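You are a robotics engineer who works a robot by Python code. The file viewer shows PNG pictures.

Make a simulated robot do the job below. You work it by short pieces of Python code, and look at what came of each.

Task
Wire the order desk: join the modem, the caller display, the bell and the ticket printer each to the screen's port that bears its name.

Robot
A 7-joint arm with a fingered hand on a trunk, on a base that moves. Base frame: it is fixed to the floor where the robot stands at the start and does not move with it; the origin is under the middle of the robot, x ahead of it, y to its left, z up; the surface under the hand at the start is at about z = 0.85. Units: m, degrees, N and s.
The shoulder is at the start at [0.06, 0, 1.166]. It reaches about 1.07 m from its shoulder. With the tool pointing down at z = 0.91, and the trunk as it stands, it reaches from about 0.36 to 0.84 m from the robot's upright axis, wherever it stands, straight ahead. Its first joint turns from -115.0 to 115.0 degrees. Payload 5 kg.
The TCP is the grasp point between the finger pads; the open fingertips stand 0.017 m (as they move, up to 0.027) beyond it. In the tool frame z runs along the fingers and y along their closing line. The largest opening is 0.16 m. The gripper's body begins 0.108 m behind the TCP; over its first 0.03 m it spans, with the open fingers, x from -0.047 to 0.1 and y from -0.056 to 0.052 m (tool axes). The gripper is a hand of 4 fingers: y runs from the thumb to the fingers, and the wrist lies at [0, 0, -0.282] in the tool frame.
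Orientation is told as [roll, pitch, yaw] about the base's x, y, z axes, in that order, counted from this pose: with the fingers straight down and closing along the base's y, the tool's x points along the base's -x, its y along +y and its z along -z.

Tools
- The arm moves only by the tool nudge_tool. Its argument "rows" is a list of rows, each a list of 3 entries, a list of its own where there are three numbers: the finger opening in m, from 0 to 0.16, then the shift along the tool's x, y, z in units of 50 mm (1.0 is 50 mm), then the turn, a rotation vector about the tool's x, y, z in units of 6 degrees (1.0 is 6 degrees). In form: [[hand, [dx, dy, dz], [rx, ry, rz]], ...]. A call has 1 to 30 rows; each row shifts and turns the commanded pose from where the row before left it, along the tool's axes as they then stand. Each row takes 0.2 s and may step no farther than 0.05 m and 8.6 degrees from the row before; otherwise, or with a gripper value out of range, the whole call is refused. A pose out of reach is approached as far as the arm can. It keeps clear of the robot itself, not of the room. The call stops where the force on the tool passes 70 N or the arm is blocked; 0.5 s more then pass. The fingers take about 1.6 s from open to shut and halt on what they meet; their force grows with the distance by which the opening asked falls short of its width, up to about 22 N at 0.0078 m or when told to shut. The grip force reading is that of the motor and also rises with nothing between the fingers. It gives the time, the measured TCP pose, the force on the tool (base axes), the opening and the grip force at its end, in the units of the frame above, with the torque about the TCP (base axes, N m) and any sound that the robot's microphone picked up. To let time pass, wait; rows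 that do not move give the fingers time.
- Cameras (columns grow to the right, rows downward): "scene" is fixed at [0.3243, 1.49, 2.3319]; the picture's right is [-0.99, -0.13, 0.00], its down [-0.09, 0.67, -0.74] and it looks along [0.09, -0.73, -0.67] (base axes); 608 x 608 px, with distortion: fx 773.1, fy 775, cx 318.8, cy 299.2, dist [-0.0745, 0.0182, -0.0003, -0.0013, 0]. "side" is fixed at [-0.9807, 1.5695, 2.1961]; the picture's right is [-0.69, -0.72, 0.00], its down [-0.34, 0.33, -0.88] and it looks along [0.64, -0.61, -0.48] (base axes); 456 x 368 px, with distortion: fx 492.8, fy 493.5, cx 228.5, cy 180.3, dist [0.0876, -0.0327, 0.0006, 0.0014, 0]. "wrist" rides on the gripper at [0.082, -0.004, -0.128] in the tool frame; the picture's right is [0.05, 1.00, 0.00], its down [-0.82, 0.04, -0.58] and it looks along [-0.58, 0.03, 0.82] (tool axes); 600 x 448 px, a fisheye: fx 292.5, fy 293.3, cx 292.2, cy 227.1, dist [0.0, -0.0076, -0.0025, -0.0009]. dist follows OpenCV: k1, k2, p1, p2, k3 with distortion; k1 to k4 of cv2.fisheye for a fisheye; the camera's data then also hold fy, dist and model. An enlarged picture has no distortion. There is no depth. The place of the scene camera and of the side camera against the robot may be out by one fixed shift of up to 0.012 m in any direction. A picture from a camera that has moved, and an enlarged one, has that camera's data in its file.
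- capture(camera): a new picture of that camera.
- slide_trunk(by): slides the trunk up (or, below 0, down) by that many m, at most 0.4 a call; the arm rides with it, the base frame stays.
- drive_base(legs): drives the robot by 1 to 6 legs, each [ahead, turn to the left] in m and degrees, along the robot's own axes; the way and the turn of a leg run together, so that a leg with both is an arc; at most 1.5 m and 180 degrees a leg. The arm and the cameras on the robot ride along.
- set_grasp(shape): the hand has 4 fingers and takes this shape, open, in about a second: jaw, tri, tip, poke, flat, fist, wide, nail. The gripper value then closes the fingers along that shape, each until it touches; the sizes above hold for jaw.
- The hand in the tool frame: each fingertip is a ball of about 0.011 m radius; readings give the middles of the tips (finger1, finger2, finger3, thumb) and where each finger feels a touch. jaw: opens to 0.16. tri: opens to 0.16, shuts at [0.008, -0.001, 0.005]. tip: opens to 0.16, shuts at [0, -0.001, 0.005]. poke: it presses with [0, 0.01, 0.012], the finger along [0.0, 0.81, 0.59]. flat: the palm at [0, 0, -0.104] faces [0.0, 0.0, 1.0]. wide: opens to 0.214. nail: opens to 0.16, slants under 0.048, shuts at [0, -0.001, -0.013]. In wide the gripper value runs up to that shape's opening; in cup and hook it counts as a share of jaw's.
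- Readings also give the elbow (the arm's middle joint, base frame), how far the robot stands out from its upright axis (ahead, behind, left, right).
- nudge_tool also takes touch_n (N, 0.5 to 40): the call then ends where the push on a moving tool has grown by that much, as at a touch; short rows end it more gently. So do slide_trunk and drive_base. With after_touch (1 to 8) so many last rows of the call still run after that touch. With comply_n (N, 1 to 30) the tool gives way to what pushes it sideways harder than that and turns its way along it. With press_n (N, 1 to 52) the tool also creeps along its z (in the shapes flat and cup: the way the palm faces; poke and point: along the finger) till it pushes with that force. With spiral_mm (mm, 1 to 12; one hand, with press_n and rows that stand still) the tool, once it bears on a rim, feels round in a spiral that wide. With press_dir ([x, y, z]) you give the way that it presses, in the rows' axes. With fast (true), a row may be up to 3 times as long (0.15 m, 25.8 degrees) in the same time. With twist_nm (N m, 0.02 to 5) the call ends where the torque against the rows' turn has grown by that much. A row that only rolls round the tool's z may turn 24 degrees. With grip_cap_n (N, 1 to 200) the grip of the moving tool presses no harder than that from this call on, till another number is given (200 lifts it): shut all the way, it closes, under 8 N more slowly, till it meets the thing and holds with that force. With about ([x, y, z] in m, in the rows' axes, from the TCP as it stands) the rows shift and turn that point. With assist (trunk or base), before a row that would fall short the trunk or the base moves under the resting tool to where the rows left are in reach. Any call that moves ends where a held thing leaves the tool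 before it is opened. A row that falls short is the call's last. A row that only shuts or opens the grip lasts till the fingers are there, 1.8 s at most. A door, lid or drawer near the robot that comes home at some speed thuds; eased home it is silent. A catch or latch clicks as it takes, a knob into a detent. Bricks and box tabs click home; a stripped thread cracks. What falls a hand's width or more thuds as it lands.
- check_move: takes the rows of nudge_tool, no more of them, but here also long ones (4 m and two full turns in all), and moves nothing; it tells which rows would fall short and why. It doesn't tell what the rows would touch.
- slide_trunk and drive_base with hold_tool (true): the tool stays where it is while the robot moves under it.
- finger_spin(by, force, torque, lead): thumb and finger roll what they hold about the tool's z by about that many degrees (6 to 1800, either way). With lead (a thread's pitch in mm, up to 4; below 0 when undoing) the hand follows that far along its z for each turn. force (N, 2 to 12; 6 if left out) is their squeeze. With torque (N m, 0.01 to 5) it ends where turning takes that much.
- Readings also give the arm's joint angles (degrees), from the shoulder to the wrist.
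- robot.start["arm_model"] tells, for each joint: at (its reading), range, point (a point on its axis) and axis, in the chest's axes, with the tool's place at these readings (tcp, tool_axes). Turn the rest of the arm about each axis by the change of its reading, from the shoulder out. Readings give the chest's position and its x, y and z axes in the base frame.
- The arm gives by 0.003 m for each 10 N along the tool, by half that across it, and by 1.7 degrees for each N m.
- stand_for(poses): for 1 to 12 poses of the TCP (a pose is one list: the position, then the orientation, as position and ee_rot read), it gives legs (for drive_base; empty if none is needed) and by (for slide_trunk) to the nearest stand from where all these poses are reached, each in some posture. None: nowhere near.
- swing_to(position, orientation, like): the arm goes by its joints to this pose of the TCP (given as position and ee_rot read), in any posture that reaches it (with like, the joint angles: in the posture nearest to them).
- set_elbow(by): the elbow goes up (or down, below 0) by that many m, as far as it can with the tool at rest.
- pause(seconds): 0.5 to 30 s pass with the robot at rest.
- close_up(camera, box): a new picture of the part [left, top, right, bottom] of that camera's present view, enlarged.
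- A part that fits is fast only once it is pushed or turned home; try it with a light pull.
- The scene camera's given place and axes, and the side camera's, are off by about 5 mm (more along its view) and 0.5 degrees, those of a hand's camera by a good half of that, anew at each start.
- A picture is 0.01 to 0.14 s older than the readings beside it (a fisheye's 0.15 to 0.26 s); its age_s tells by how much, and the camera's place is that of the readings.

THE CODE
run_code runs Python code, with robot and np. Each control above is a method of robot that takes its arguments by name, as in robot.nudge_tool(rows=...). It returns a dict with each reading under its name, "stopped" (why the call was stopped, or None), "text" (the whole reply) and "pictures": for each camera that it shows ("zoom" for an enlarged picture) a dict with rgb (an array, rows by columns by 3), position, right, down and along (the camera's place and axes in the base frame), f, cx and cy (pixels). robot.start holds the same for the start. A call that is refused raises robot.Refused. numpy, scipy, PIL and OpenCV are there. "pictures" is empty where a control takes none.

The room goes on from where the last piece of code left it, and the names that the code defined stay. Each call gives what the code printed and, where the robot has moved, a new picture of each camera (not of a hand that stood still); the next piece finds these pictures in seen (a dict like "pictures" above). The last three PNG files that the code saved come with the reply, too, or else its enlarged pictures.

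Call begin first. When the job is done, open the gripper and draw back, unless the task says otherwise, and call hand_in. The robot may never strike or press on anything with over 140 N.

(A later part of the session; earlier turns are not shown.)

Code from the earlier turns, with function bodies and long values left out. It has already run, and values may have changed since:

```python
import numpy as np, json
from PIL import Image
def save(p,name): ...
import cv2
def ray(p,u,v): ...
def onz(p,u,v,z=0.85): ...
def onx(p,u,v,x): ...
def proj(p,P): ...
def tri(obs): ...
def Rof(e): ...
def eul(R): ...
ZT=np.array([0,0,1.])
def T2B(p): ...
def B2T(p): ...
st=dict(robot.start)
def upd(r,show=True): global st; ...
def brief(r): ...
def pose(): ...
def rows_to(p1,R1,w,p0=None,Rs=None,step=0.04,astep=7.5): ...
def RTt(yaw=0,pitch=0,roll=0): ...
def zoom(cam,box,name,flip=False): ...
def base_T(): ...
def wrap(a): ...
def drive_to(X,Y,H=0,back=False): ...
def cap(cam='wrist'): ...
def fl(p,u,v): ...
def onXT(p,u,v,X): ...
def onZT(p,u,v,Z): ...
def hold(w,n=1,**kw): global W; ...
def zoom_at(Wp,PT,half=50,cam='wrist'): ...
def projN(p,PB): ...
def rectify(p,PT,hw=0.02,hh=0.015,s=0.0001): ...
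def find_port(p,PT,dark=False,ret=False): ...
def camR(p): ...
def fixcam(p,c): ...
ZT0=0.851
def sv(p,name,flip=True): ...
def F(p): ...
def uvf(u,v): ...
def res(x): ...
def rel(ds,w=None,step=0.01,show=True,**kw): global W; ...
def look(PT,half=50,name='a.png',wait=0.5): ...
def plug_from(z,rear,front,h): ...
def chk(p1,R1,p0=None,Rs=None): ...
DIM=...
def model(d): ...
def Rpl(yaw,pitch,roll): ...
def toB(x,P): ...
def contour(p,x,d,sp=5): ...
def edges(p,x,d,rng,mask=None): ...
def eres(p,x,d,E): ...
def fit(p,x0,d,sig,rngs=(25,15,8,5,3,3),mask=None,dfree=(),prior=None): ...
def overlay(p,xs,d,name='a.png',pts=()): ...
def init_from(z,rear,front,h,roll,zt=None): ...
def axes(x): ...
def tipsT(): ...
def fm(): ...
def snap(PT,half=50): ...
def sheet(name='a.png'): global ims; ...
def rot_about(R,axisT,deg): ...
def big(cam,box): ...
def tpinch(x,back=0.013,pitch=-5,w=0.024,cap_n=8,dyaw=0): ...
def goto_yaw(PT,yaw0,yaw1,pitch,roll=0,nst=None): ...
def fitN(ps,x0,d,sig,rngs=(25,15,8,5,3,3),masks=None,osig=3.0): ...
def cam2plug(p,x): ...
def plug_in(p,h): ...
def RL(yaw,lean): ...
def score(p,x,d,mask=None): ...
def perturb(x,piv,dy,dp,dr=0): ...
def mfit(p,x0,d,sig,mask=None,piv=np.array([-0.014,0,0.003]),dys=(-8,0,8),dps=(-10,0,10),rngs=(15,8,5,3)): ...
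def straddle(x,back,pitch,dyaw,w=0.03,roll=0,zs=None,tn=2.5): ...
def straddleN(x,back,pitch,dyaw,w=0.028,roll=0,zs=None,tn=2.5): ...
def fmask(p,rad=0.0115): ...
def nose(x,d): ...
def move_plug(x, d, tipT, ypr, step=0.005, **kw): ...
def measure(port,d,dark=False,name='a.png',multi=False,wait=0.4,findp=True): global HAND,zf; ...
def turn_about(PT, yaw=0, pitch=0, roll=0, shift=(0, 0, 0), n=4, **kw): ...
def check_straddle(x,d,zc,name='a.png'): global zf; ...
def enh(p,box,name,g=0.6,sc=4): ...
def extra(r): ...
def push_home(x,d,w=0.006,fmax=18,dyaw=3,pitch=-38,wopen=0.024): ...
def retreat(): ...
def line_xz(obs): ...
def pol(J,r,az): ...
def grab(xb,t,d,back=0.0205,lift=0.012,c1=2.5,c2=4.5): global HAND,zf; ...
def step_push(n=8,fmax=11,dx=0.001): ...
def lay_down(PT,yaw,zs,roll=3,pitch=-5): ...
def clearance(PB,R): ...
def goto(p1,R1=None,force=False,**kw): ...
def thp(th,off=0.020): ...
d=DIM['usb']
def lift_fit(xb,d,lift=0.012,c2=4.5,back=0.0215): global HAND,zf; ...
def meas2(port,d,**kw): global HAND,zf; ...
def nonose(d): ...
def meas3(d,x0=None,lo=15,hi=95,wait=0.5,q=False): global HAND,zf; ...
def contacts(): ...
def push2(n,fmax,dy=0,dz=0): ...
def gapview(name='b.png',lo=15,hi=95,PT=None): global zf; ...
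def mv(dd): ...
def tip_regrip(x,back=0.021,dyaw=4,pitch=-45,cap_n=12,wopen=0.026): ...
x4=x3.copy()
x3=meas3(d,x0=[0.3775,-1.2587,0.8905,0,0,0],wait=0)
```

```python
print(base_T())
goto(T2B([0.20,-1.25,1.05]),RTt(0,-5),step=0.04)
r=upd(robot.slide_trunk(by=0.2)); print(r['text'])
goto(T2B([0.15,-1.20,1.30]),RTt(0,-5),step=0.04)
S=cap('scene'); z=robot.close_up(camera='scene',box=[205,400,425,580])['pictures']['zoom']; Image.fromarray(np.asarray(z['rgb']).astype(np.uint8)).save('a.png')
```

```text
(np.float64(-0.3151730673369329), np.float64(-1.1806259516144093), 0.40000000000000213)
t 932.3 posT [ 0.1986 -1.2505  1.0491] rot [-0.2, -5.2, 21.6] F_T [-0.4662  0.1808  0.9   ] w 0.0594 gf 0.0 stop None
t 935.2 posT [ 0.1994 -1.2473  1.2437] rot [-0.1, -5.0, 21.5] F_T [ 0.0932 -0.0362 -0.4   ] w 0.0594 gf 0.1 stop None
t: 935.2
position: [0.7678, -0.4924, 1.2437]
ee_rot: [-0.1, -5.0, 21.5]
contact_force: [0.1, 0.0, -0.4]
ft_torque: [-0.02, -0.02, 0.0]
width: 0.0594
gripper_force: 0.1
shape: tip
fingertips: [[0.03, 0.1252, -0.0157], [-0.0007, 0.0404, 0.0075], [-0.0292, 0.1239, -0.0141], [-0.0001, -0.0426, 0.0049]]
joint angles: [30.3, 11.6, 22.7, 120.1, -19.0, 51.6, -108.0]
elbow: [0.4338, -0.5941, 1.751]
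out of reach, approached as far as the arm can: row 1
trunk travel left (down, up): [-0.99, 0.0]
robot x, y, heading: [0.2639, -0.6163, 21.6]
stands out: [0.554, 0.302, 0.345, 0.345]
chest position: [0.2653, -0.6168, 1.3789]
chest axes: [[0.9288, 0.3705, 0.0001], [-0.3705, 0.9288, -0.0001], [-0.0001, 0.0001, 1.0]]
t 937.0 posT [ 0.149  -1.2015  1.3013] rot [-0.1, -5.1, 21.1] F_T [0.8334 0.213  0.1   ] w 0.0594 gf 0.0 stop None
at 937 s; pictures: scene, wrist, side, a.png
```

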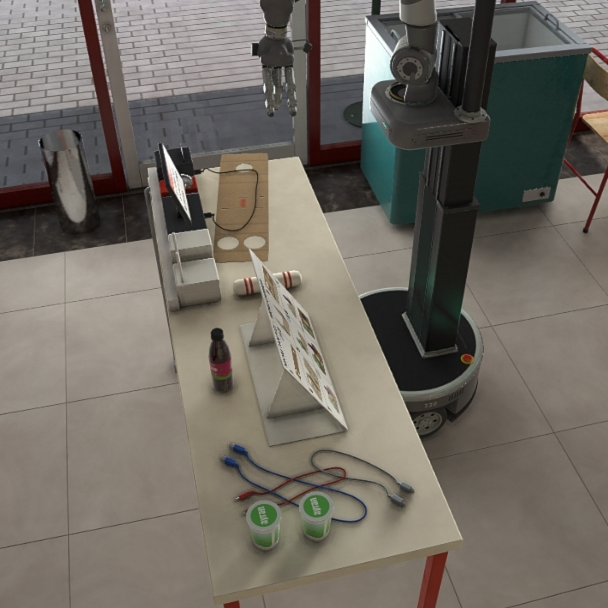

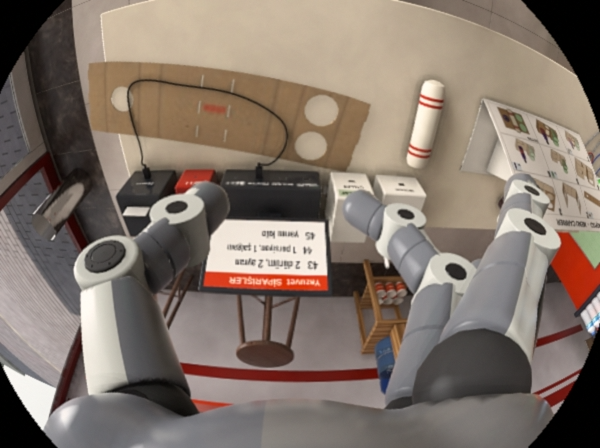

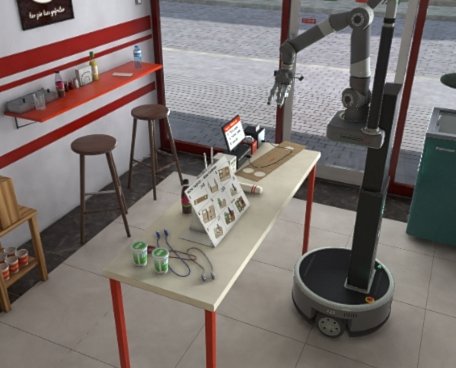

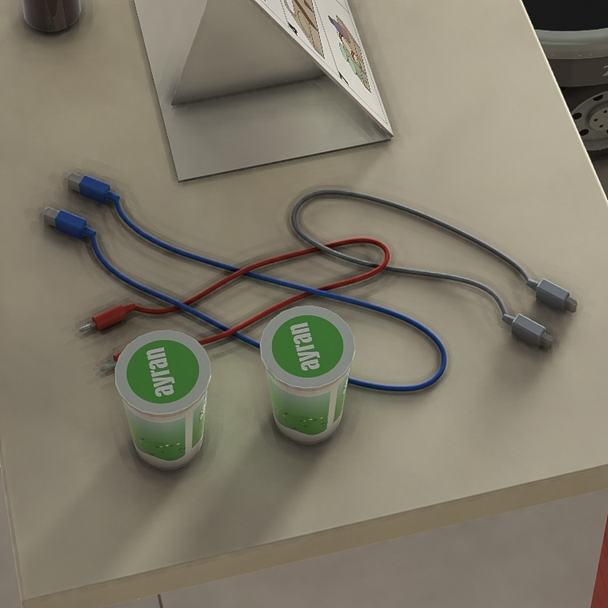

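```python
r=drive_to(-0.33,-0.33,0); print(r['text'])
```

```text
[[0, 90.59859949395104], [0.8507551630710886, 0], [0, -90.99859949395102]]
t 949.1 posT [ 0.1212 -0.3564  1.3014] rot [0.1, -4.9, 21.0] F_T [ 0.8543 -0.0096 -0.5   ] w 0.0594 gf 0.1 stop None
base (np.float64(-0.3437126758709962), np.float64(-0.33529665439070455), 0.8000000000000007)
t: 949.1
position: [0.3727, 0.31, 1.3014]
ee_rot: [0.1, -4.9, 21.0]
contact_force: [0.8, 0.3, -0.5]
ft_torque: [-0.02, 0.03, -0.02]
width: 0.0594
gripper_force: 0.1
shape: tip
fingertips: [[0.03, 0.1252, -0.0157], [-0.0007, 0.0404, 0.0075], [-0.0292, 0.1239, -0.0141], [-0.0001, -0.0426, 0.0049]]
joint angles: [28.8, -1.5, 24.7, 125.0, -14.8, 60.2, -110.3]
elbow: [0.0165, 0.1967, 1.7689]
trunk travel left (down, up): [-0.988, 0.002]
robot x, y, heading: [-0.0684, 0.1615, 22.0]
stands out: [0.505, 0.302, 0.345, 0.345]
chest position: [-0.0669, 0.1608, 1.3789]
chest axes: [[0.9291, 0.3699, 0.0], [-0.3699, 0.9291, 0.0], [0.0001, 0.0, 1.0]]
at 949 s; pictures: scene, wrist, side
```

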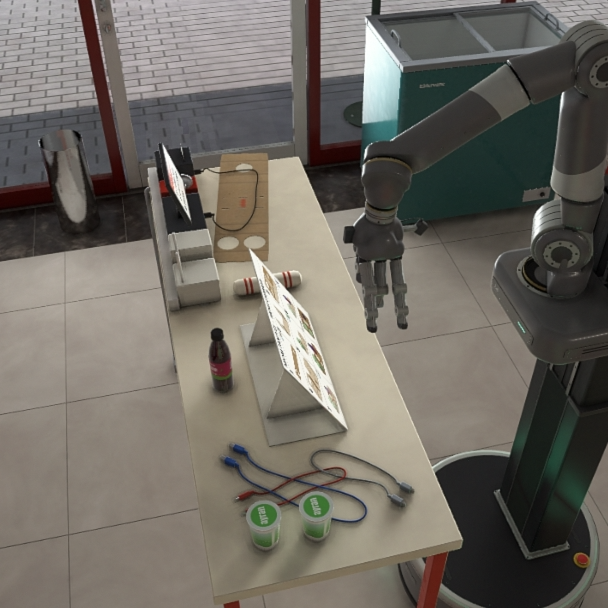

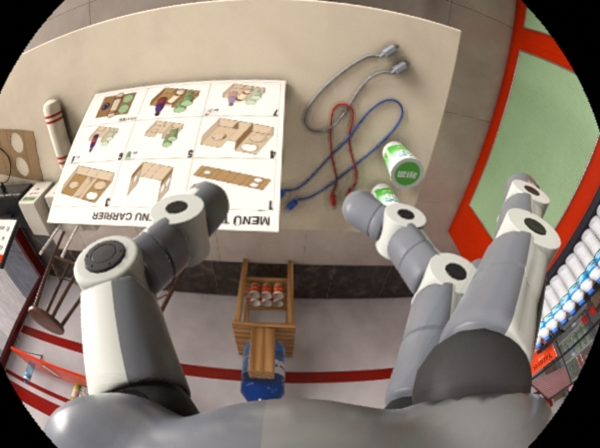

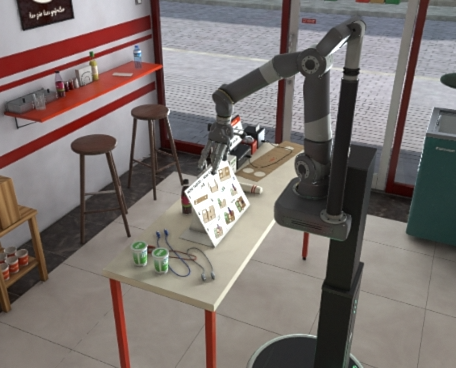

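```python
goto(T2B([0.22,-0.20,1.28]),RTt(0,10),w=0.09,step=0.04)
r=upd(robot.slide_trunk(by=-0.15))
goto(T2B([0.29,-0.205,1.04]),RTt(0,20),w=0.09,step=0.03)
upd(robot.pause(seconds=0.5),False); Wb=cap(); WL=Wb
z=zoom_at(Wb,[0.31,-0.22,0.853],110); sv(z,'a.png')
z=zoom_at(Wb,[0.42,-0.28,0.853],70); sv(z,'b.png')
z=zoom_at(Wb,[0.17,-0.2,0.853],110); sv(z,'c.png')
```

```text
t 951.3 posT [ 0.2232 -0.202   1.2782] rot [-0.1, 10.1, 21.1] F_T [ 0.135  -0.4814  0.    ] w 0.0902 gf 0.0 stop None
t 953.7 posT [ 0.2224 -0.2005  1.1303] rot [0.0, 10.0, 21.1] F_T [-0.2074  0.295  -0.3   ] w 0.0902 gf 0.0 stop None
t 955.6 posT [ 0.2923 -0.2057  1.0396] rot [-0.3, 19.8, 21.1] F_T [-0.1712  0.3882 -0.3   ] w 0.0902 gf 0.1 stop None
at 956 s; pictures: scene, wrist, side, a.png, b.png, c.png
```

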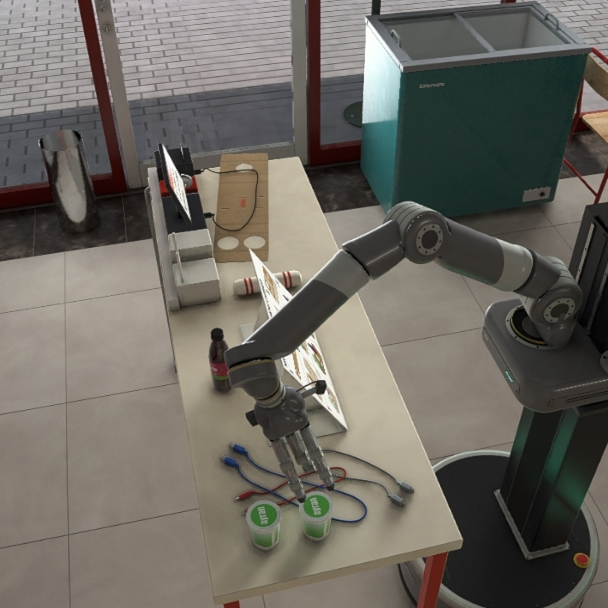

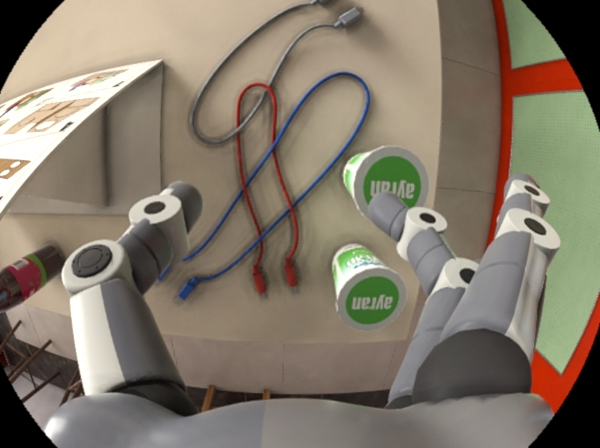

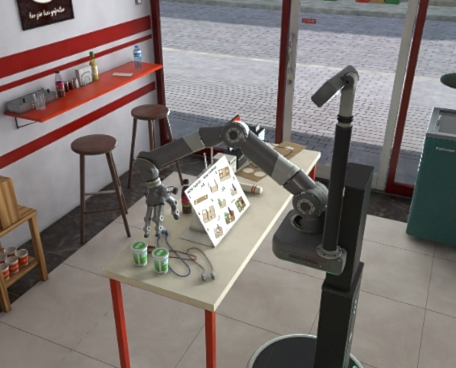

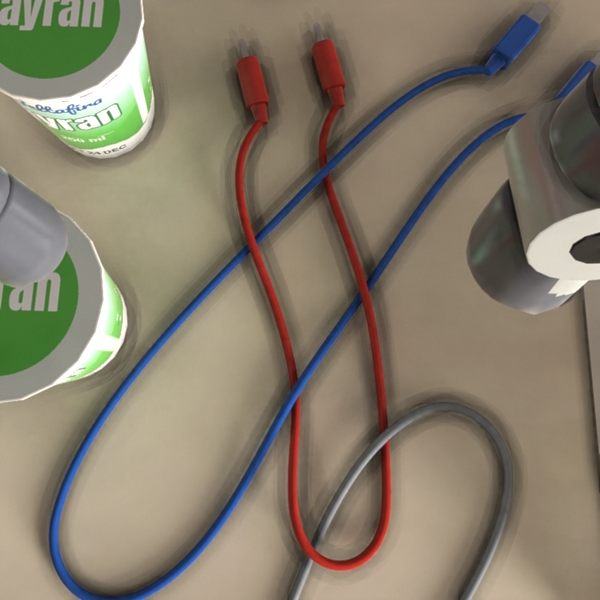

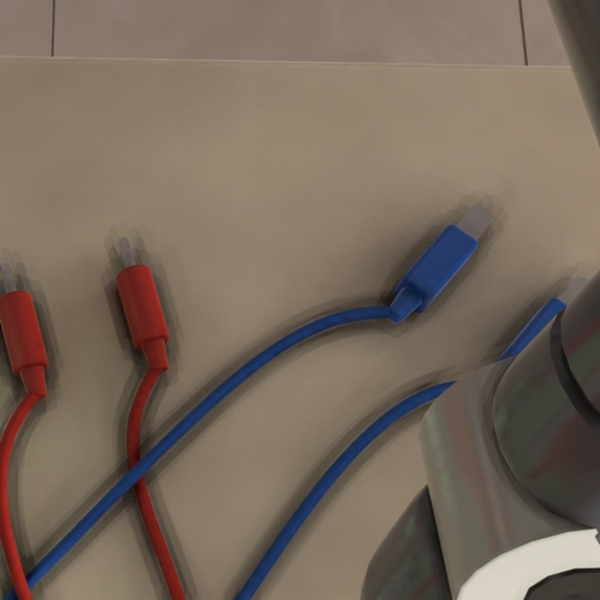

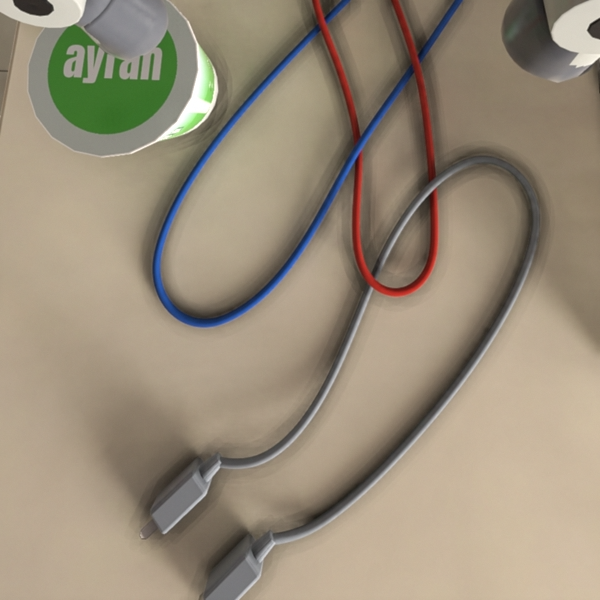

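```python
tiles=[]
for uv in [(260,238),(290,207),(244,187),(274,148),(240,128),(269,90)]:
    z=robot.close_up(camera='wrist',box=[uv[0]-14,uv[1]-14,uv[0]+14,uv[1]+14])['pictures']['zoom']
    im=np.asarray(z['rgb']).astype(float); im=(255*(im/255)**0.7).astype(np.uint8)[::-1,::-1]; tiles.append(cv2.resize(np.ascontiguousarray(im),(400,400),interpolation=cv2.INTER_AREA))
Image.fromarray(np.vstack([np.hstack(tiles[:3]),np.hstack(tiles[3:])])).save('a.png')
z=robot.close_up(camera='scene',box=[255,455,355,535])['pictures']['zoom']; Image.fromarray(np.asarray(z['rgb']).astype(np.uint8)).save('b.png')
z=robot.close_up(camera='side',box=[140,225,220,290])['pictures']['zoom']; Image.fromarray(np.asarray(z['rgb']).astype(np.uint8)).save('c.png')
```

```text
at 956 s; pictures: a.png, b.png, c.png
```

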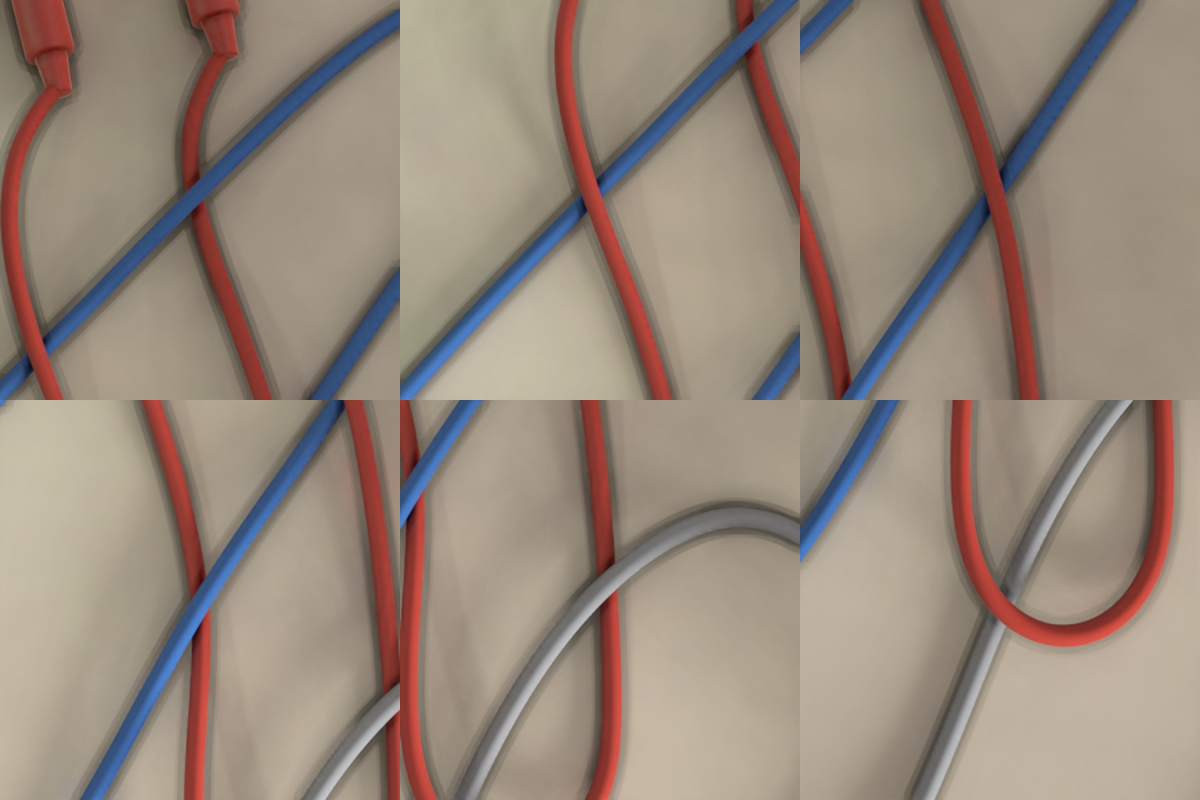

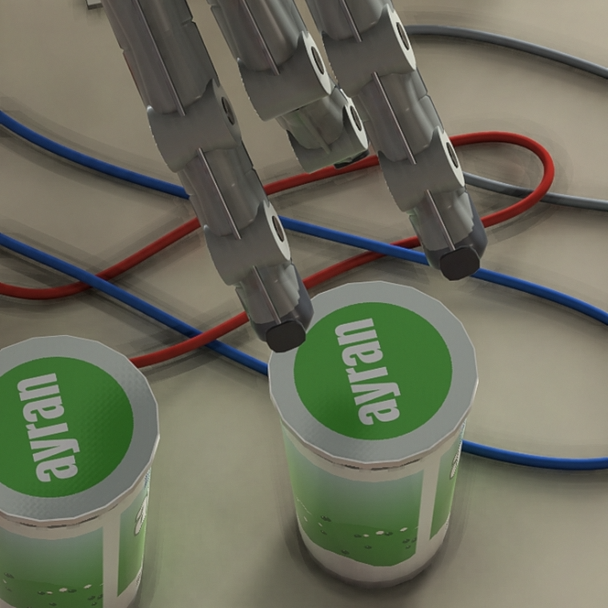

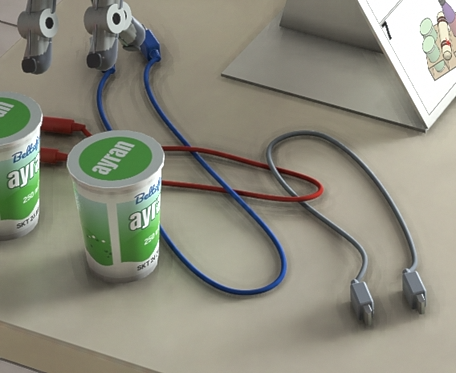

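```python
Wf=F(WL)
def pt(u,v,h=0.003,p=None): return onZT(Wf if p is None else p,u,v,ZT0+h)
for nme,uv,h in [('R1 front',(293,283),.006),('R1 rear',(288,262),.006),('R2 front',(261,291),.006),('R2 rear',(257,270),.006),('B1 front',(181,297),.012),('B1 rear',(193,283),.012),('x R2/Ba',(260,238),.005),('x R1/Ba',(290,207),.005),('x R2/Bb',(244,187),.005),('x R1/Bb',(274,148),.005),('x R2/G',(240,128),.005),('x R1/G',(269,90),.005),('red tip',(257,85),.005),('blue tip',(355,76),.002),('grey tip',(205,140),.002),('G1 rear',(342,21),.008),('G1 front',(357,13),.008),('cup1',(391,183),.11),('cup2',(370,298),.11),('sign near',(163,61),0),('sign far',(163,212),0)]:
    print(nme,np.round(pt(*uv,h),3))
goto(T2B([0.12,-0.17,1.04]),RTt(-20,0),w=0.05,step=0.03)
goto(T2B([0.09,-0.16,0.93]),RTt(-45,0),w=0.05,step=0.03)
z=look([0.085,-0.15,0.858],70)
```

```text
R1 front [ 0.421 -0.192  0.857]
R1 rear [ 0.393 -0.2    0.857]
R2 front [ 0.434 -0.232  0.857]
R2 rear [ 0.406 -0.237  0.857]
B1 front [ 0.448 -0.337  0.863]
B1 rear [ 0.426 -0.318  0.863]
x R2/Ba [ 0.365 -0.234  0.856]
x R1/Ba [ 0.326 -0.2    0.856]
x R2/Bb [ 0.305 -0.254  0.856]
x R1/Bb [ 0.26  -0.221  0.856]
x R2/G [ 0.239 -0.26   0.856]
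x R1/G [ 0.195 -0.23   0.856]
red tip [ 0.189 -0.243  0.856]
blue tip [ 0.17  -0.134  0.853]
grey tip [ 0.252 -0.301  0.853]
G1 rear [ 0.103 -0.151  0.859]
G1 front [ 0.089 -0.134  0.859]
cup1 [ 0.281 -0.123  0.961]
cup2 [ 0.383 -0.128  0.961]
sign near [ 0.152 -0.361  0.851]
sign far [ 0.339 -0.357  0.851]
t 957.8 posT [ 0.1177 -0.1707  1.0391] rot [0.3, -0.1, 1.2] F_T [ 0.0932 -0.0362 -0.3   ] w 0.0488 gf 0.1 stop None
t 959.0 posT [ 0.0908 -0.1599  0.9309] rot [-0.2, 0.2, -23.9] F_T [ 0.2113  1.0979 -0.8   ] w 0.0489 gf 0.0 stop None
at 959 s; pictures: scene, wrist, side, a.png
```

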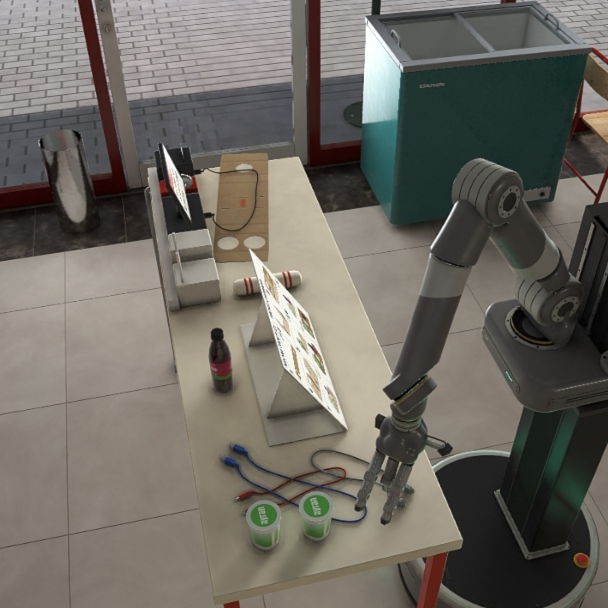

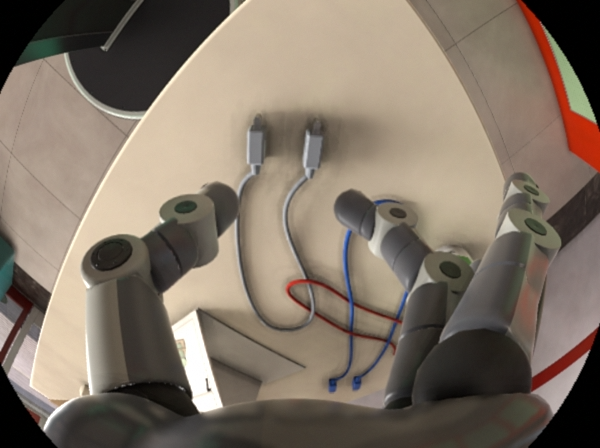

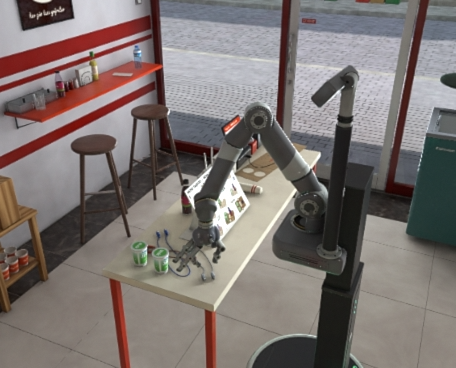

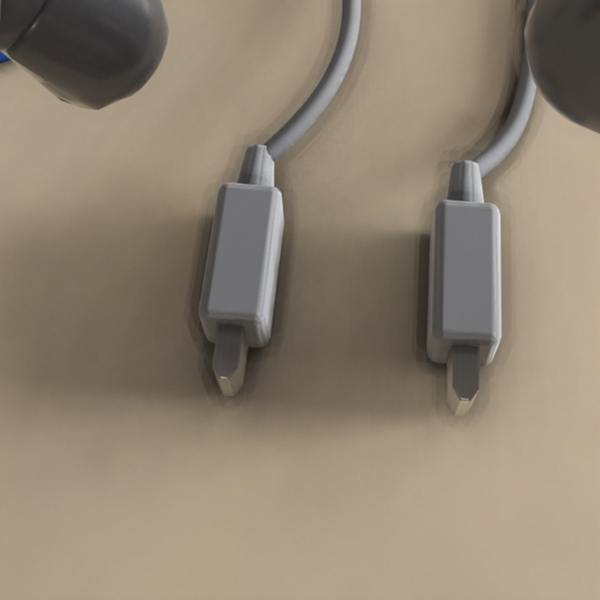

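```python
zf=F(z); d=DIM['usb']
g2=init_from(zf,(468,203),(466,337),0.0156,90); g1=init_from(zf,(249,186),(238,320),0.0156,90)
g2,_=fit(zf,g2,d,[.01,.01,.0005,10,2,3]); g1,_=fit(zf,g1,d,[.01,.01,.0005,10,2,3])
overlay(zf,[g1,g2],d,'a.png')
```

```text
fit [ 0.0583 -0.1603  0.8589] [133.2   0.4  88.7] n 115 med 0.48 {}
fit [ 0.0879 -0.1325  0.8589] [132.4  -0.4  91.8] n 116 med 0.46 {}
at 959 s; pictures: a.png
```

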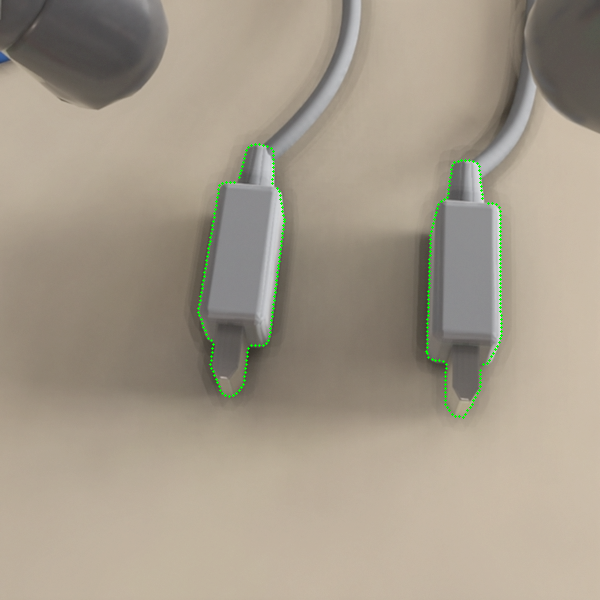

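```python
def tpinch2(x,back=0.013,pitch=0,w=0.021,cap_n=6,dyaw=0,roll=3,zs=None,close=True):
    zs=ZT0 if zs is None else zs
    a,n=axes(x); pc=x[:3]-a*back
    Rg=RTt(yaw=x[3]+dyaw,pitch=pitch,roll=roll)
    tc=T2B([pc[0],pc[1],zs+0.014])-Rg@np.array([0,-0.0005,0.005])
    goto(tc+ZT*0.022,Rg,w=w,step=0.02,show=False); hold(w,1)
    goto(tc+ZT*0.008,Rg,step=0.005,show=False)
    r=rel([0,0,-0.012],step=0.0007,touch_n=2); print(r.get('touch'))
    rel([0,0,0.0008],show=False)
    if close:
        r=hold(0.0,3,grip_cap_n=cap_n); brief(r); print(r.get('touch'))
    return r
r=tpinch2(g2,dyaw=-180,close=False)
g2,t=check_straddle(g2,d,g2[2])
```

```text
t 965.4 posT [ 0.0685 -0.1683  0.8706] rot [2.9, 0.1, -25.6] F_T [ 0.352  0.078 -0.1  ] w 0.0216 gf 0.1 stop stopped in row 13: the force on the tool changed by as much as was asked; the commanded pose now lies on the row's line, as far along as the tool got
[None, None, None, [-0.0026, -0.025, 0.0192]]
fit [ 0.058  -0.1597  0.8589] [133.   -0.7  91.7] n 216 med 0.55 {}
tips in plug yaw frame [-0.0133 -0.0226  0.0068] [-0.0134  0.0219  0.0061] mid [-0.0134 -0.0003  0.0064]
at 966 s; pictures: scene, wrist, side, a.png
```

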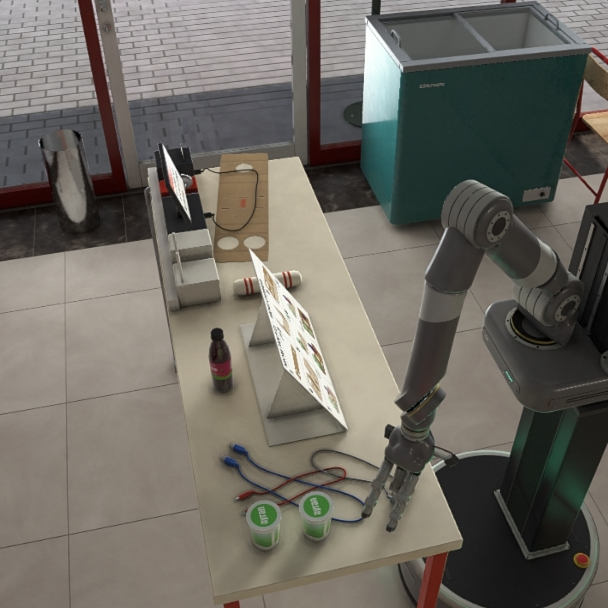

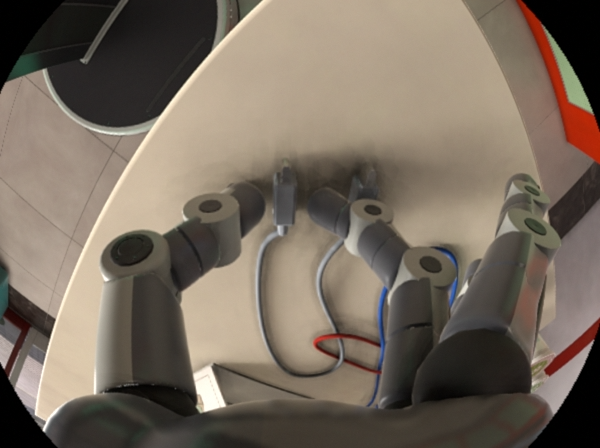

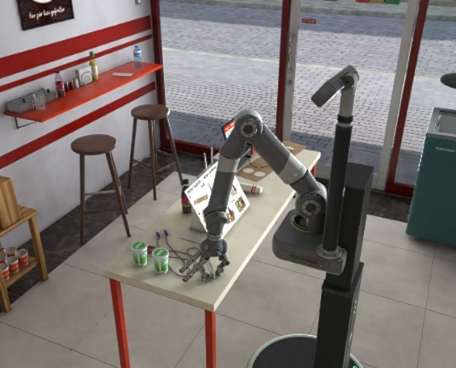

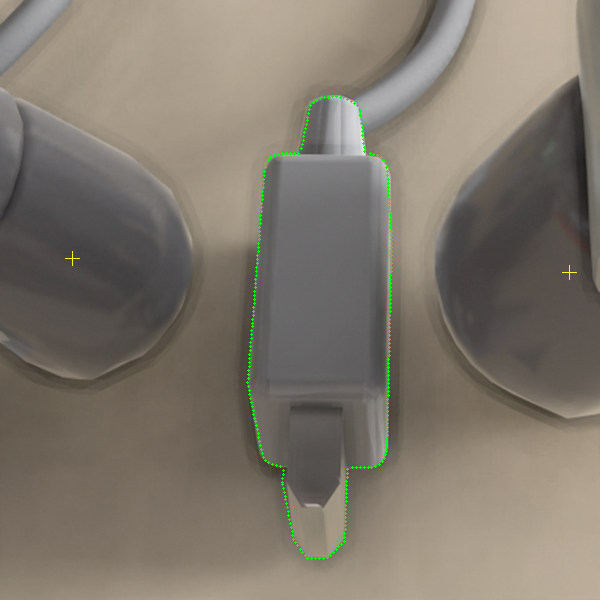

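```python
rel([0,0,-0.001],show=False); fm()
r=hold(0.0,3,grip_cap_n=6); brief(r); print(r.get('touch'))
rel([[0,0,0.012],[0.01,-0.01,0.02]],step=0.006); fm()
z=look(g2[:3]+[0.019,-0.019,0.032],50)
```

```text
F [-1.  -0.8  0.7] touch [None, [-0.0002, 0.0366, 0.0065], None, None] w 0.0223 f2 [ 0.0834 -0.1537  0.8652]
t 969.4 posT [ 0.068  -0.1681  0.8695] rot [2.8, 0.2, -25.6] F_T [-0.9114  0.139  -0.4   ] w 0.0084 gf 6.0 stop None
[None, [-0.0003, 0.0039, 0.0065], None, [0.0001, -0.0084, 0.0048]]
t 971.3 posT [ 0.0801 -0.1778  0.9027] rot [2.9, 0.1, -25.5] F_T [-0.7555 -0.565  -0.3   ] w 0.0084 gf 5.7 stop None
   F [ 0.2 -0.7  0.6] touch [None, [-0.0002, 0.0047, 0.0069], None, [0.0011, -0.0066, 0.004]] w 0.0084 f2 [ 0.0892 -0.1693  0.8968]
at 973 s; pictures: scene, wrist, side, a.png
```

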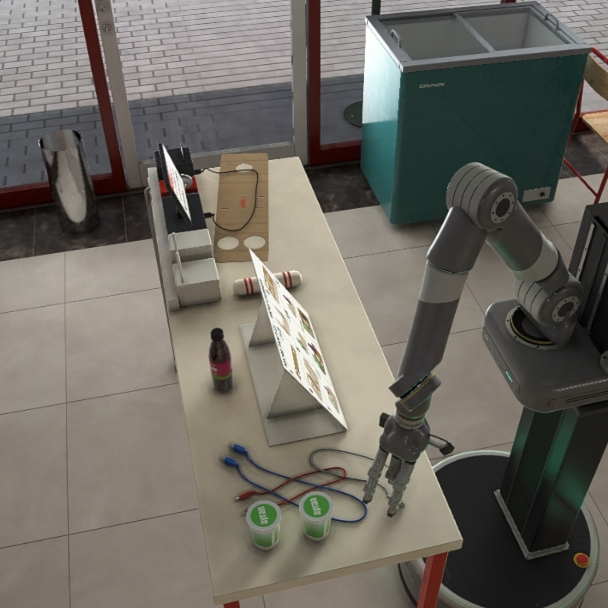

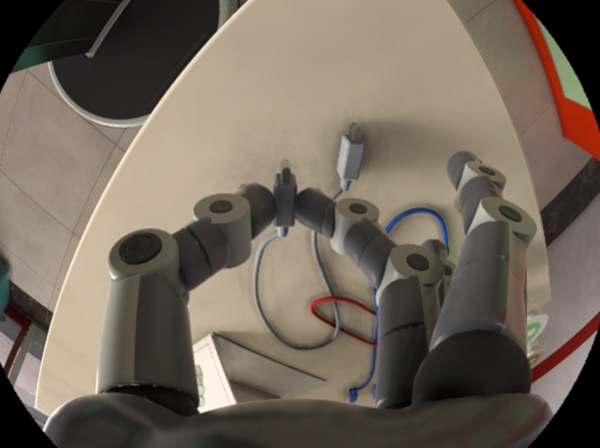

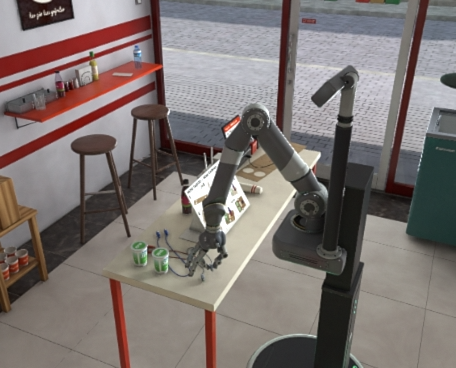

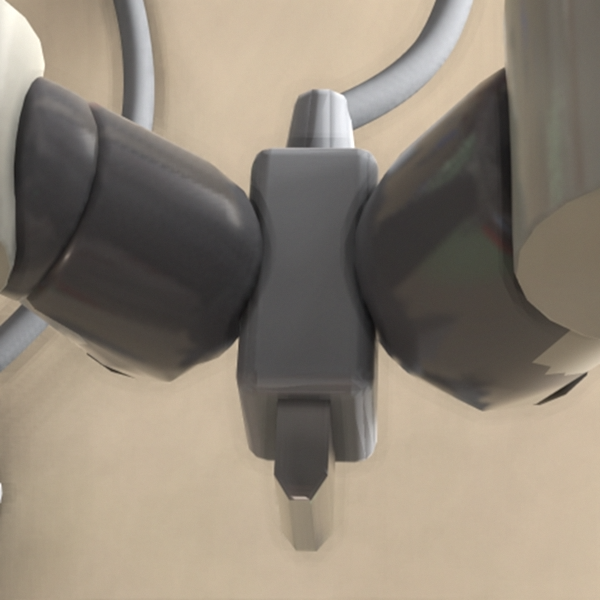

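```python
def sz(box=(205,380,425,580),name='a.png',cam='scene'):
    z=robot.close_up(camera=cam,box=list(box))['pictures']['zoom']; im=np.asarray(z['rgb']).astype(float); Image.fromarray((255*(im/255)**0.8).astype(np.uint8)).save(name); return z
goto(T2B([0.14,-0.215,1.02]),step=0.012)
goto(T2B([0.20,-0.235,1.12]),step=0.012)
upd(robot.pause(seconds=0.5),False)
sz(); sz((120,170,250,300),'b.png','side')
```

```text
t 975.5 posT [ 0.1366 -0.2159  1.0204] rot [3.1, 0.1, -25.6] F_T [ 0.4509 -0.4967  0.5   ] w 0.0084 gf 6.1 stop None
t 978.0 posT [ 0.2005 -0.2349  1.1199] rot [2.9, 0.1, -25.6] F_T [-0.1503  0.1656 -0.4   ] w 0.0084 gf 6.2 stop None
at 979 s; pictures: scene, wrist, side, a.png, b.png
```

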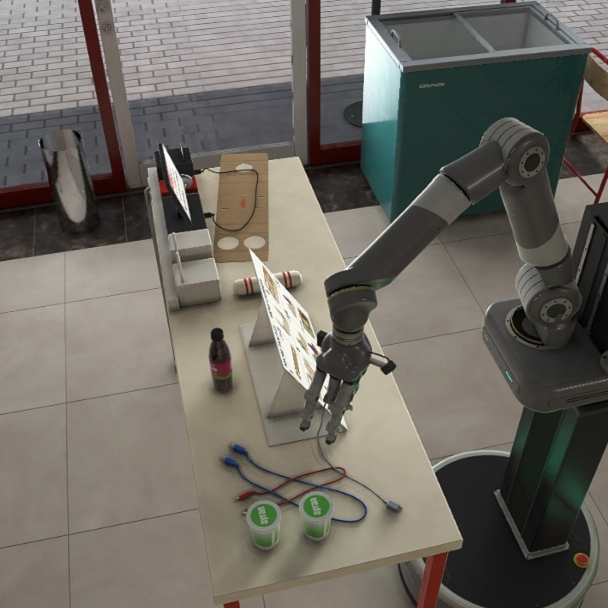

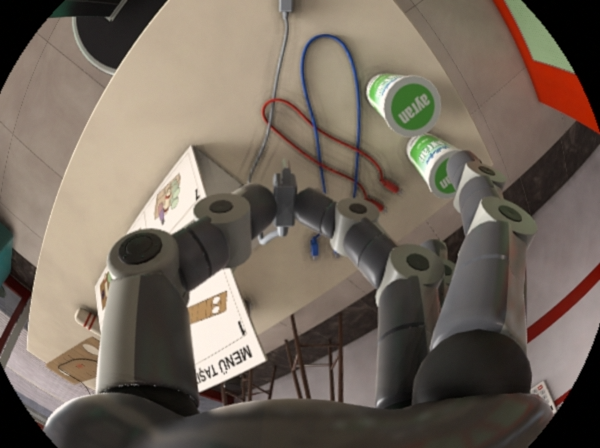

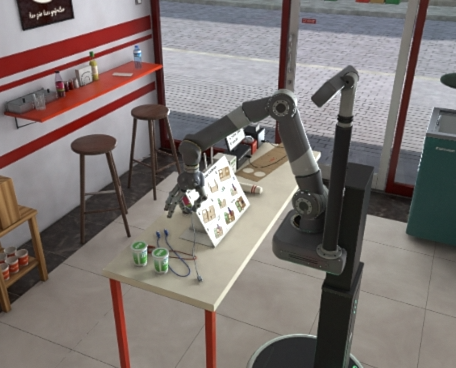

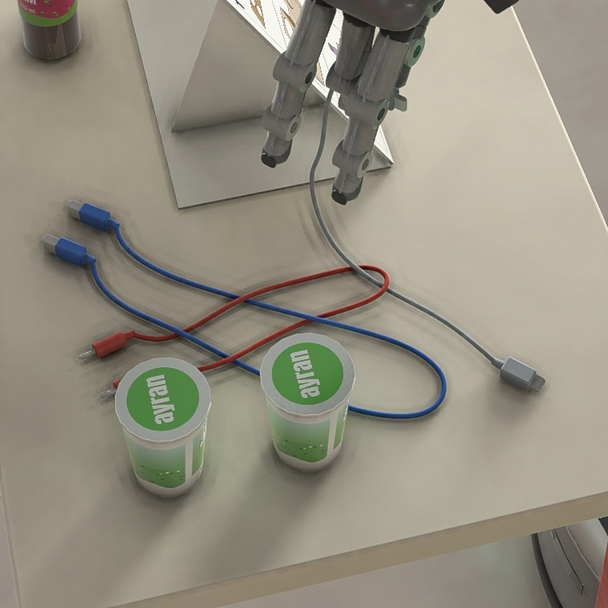

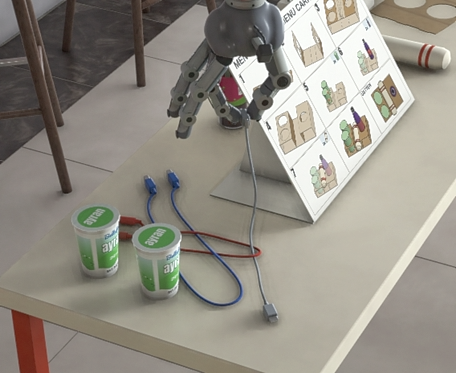

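```python
goto(T2B([0.23,-0.25,1.20]),step=0.008)
upd(robot.pause(seconds=0.5),False)
sz(); sz((120,170,250,300),'b.png','side')
```

```text
t 982.1 posT [ 0.2303 -0.2477  1.1973] rot [3.0, 0.0, -25.6] F_T [ 0.5803 -0.4396  0.4   ] w 0.0084 gf 5.6 stop None
at 983 s; pictures: scene, wrist, side, a.png, b.png
```

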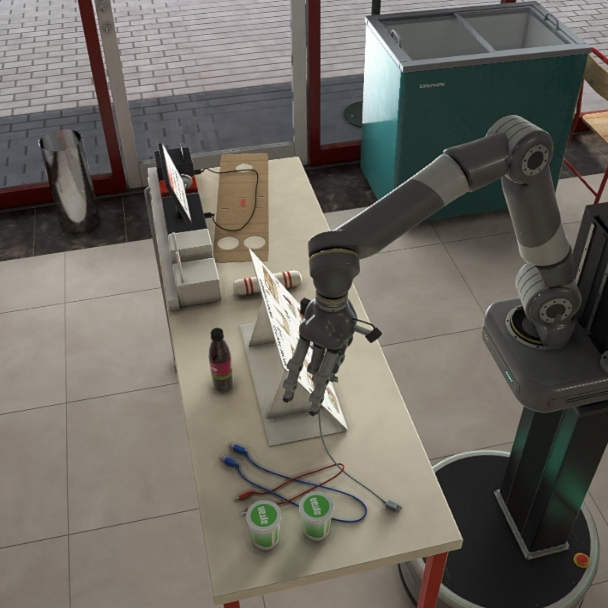

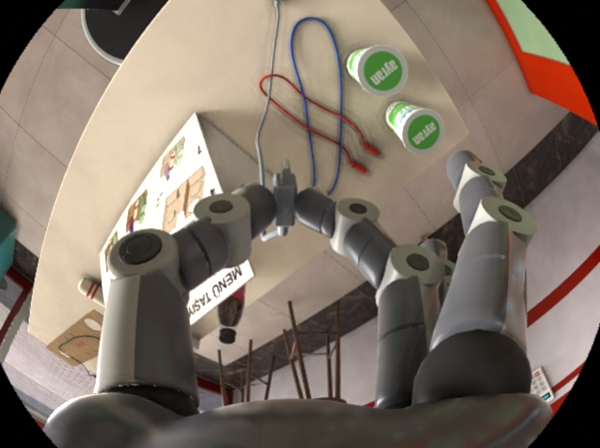

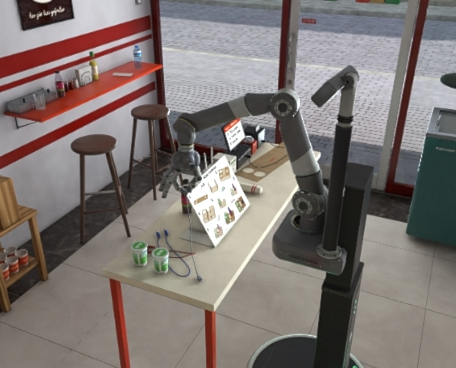

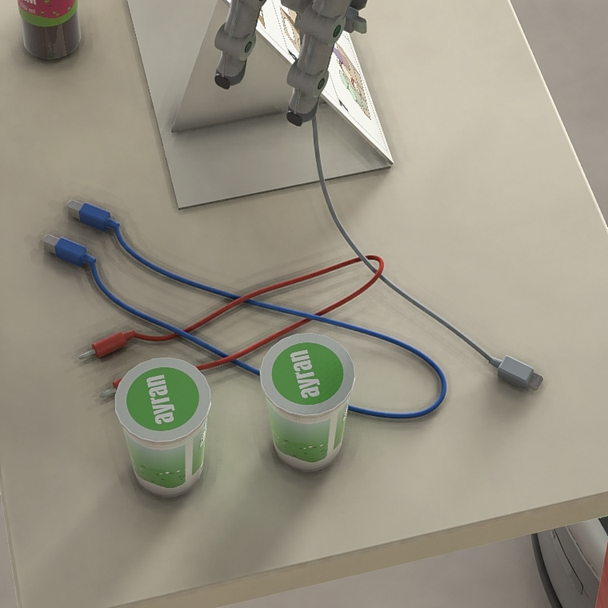

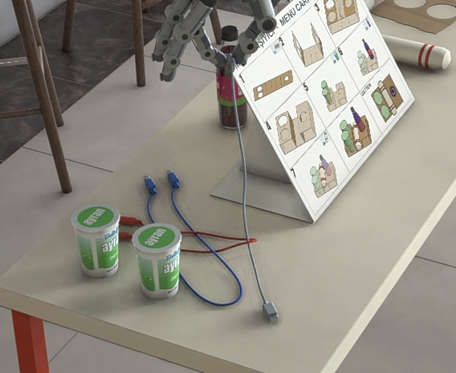

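```python
goto(T2B([0.25,-0.26,1.255]),step=0.006)
upd(robot.pause(seconds=0.5),False)
sz(); sz((120,170,250,300),'b.png','side')
```

```text
t 985.2 posT [ 0.2498 -0.2602  1.2566] rot [3.0, 0.1, -25.7] F_T [-0.2588 -0.1141  0.1   ] w 0.0084 gf 5.9 stop None
at 986 s; pictures: scene, wrist, side, a.png, b.png
```

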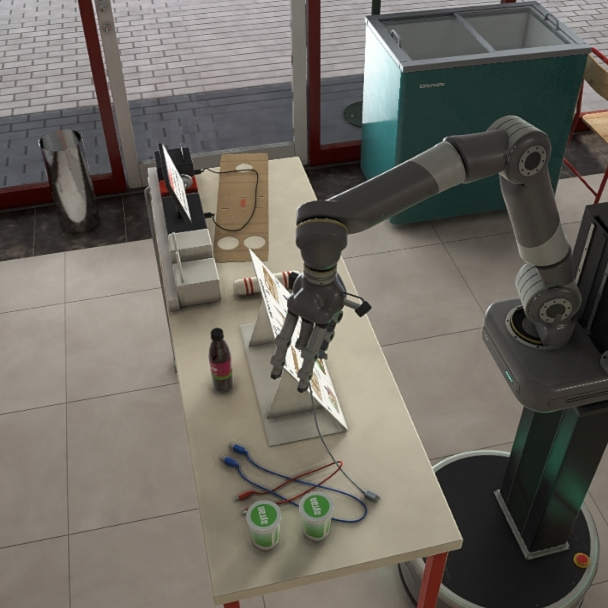

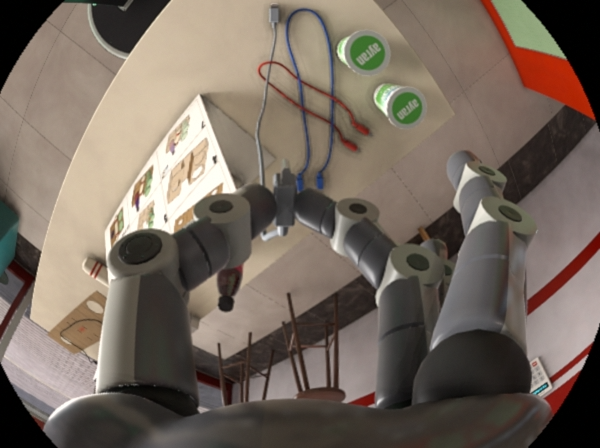

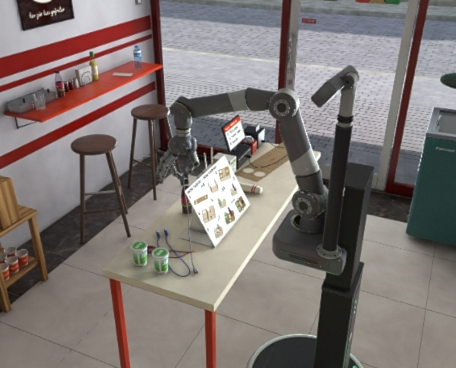

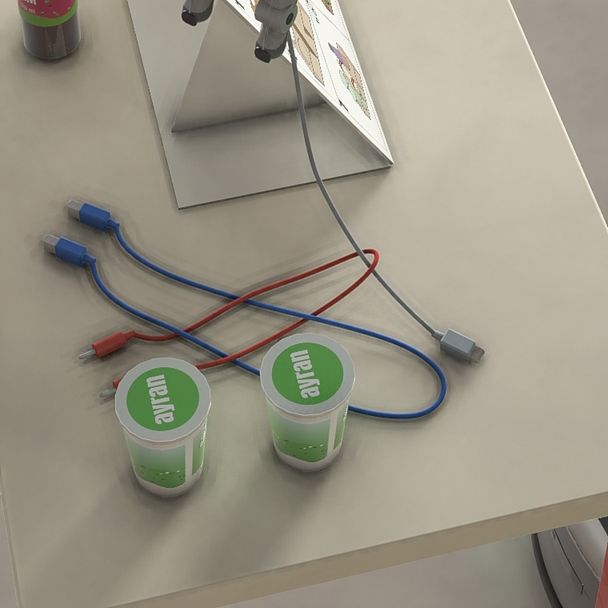

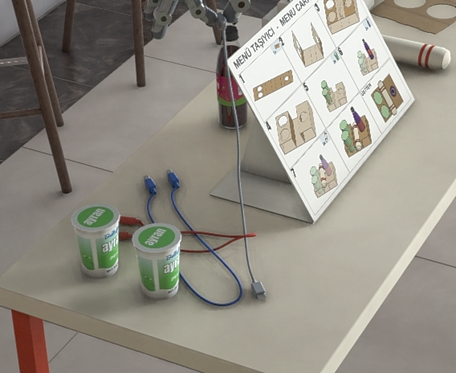

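```python
goto(T2B([0.26,-0.26,1.315]),step=0.006)
upd(robot.pause(seconds=0.5),False)
sz(); sz((120,170,250,300),'b.png','side')
```

```text
t 988.9 posT [ 0.262  -0.2579  1.3148] rot [2.9, 0.1, -25.5] F_T [-0.4339 -1.1188  0.    ] w 0.0084 gf 6.0 stop None
at 989 s; pictures: scene, wrist, side, a.png, b.png
```

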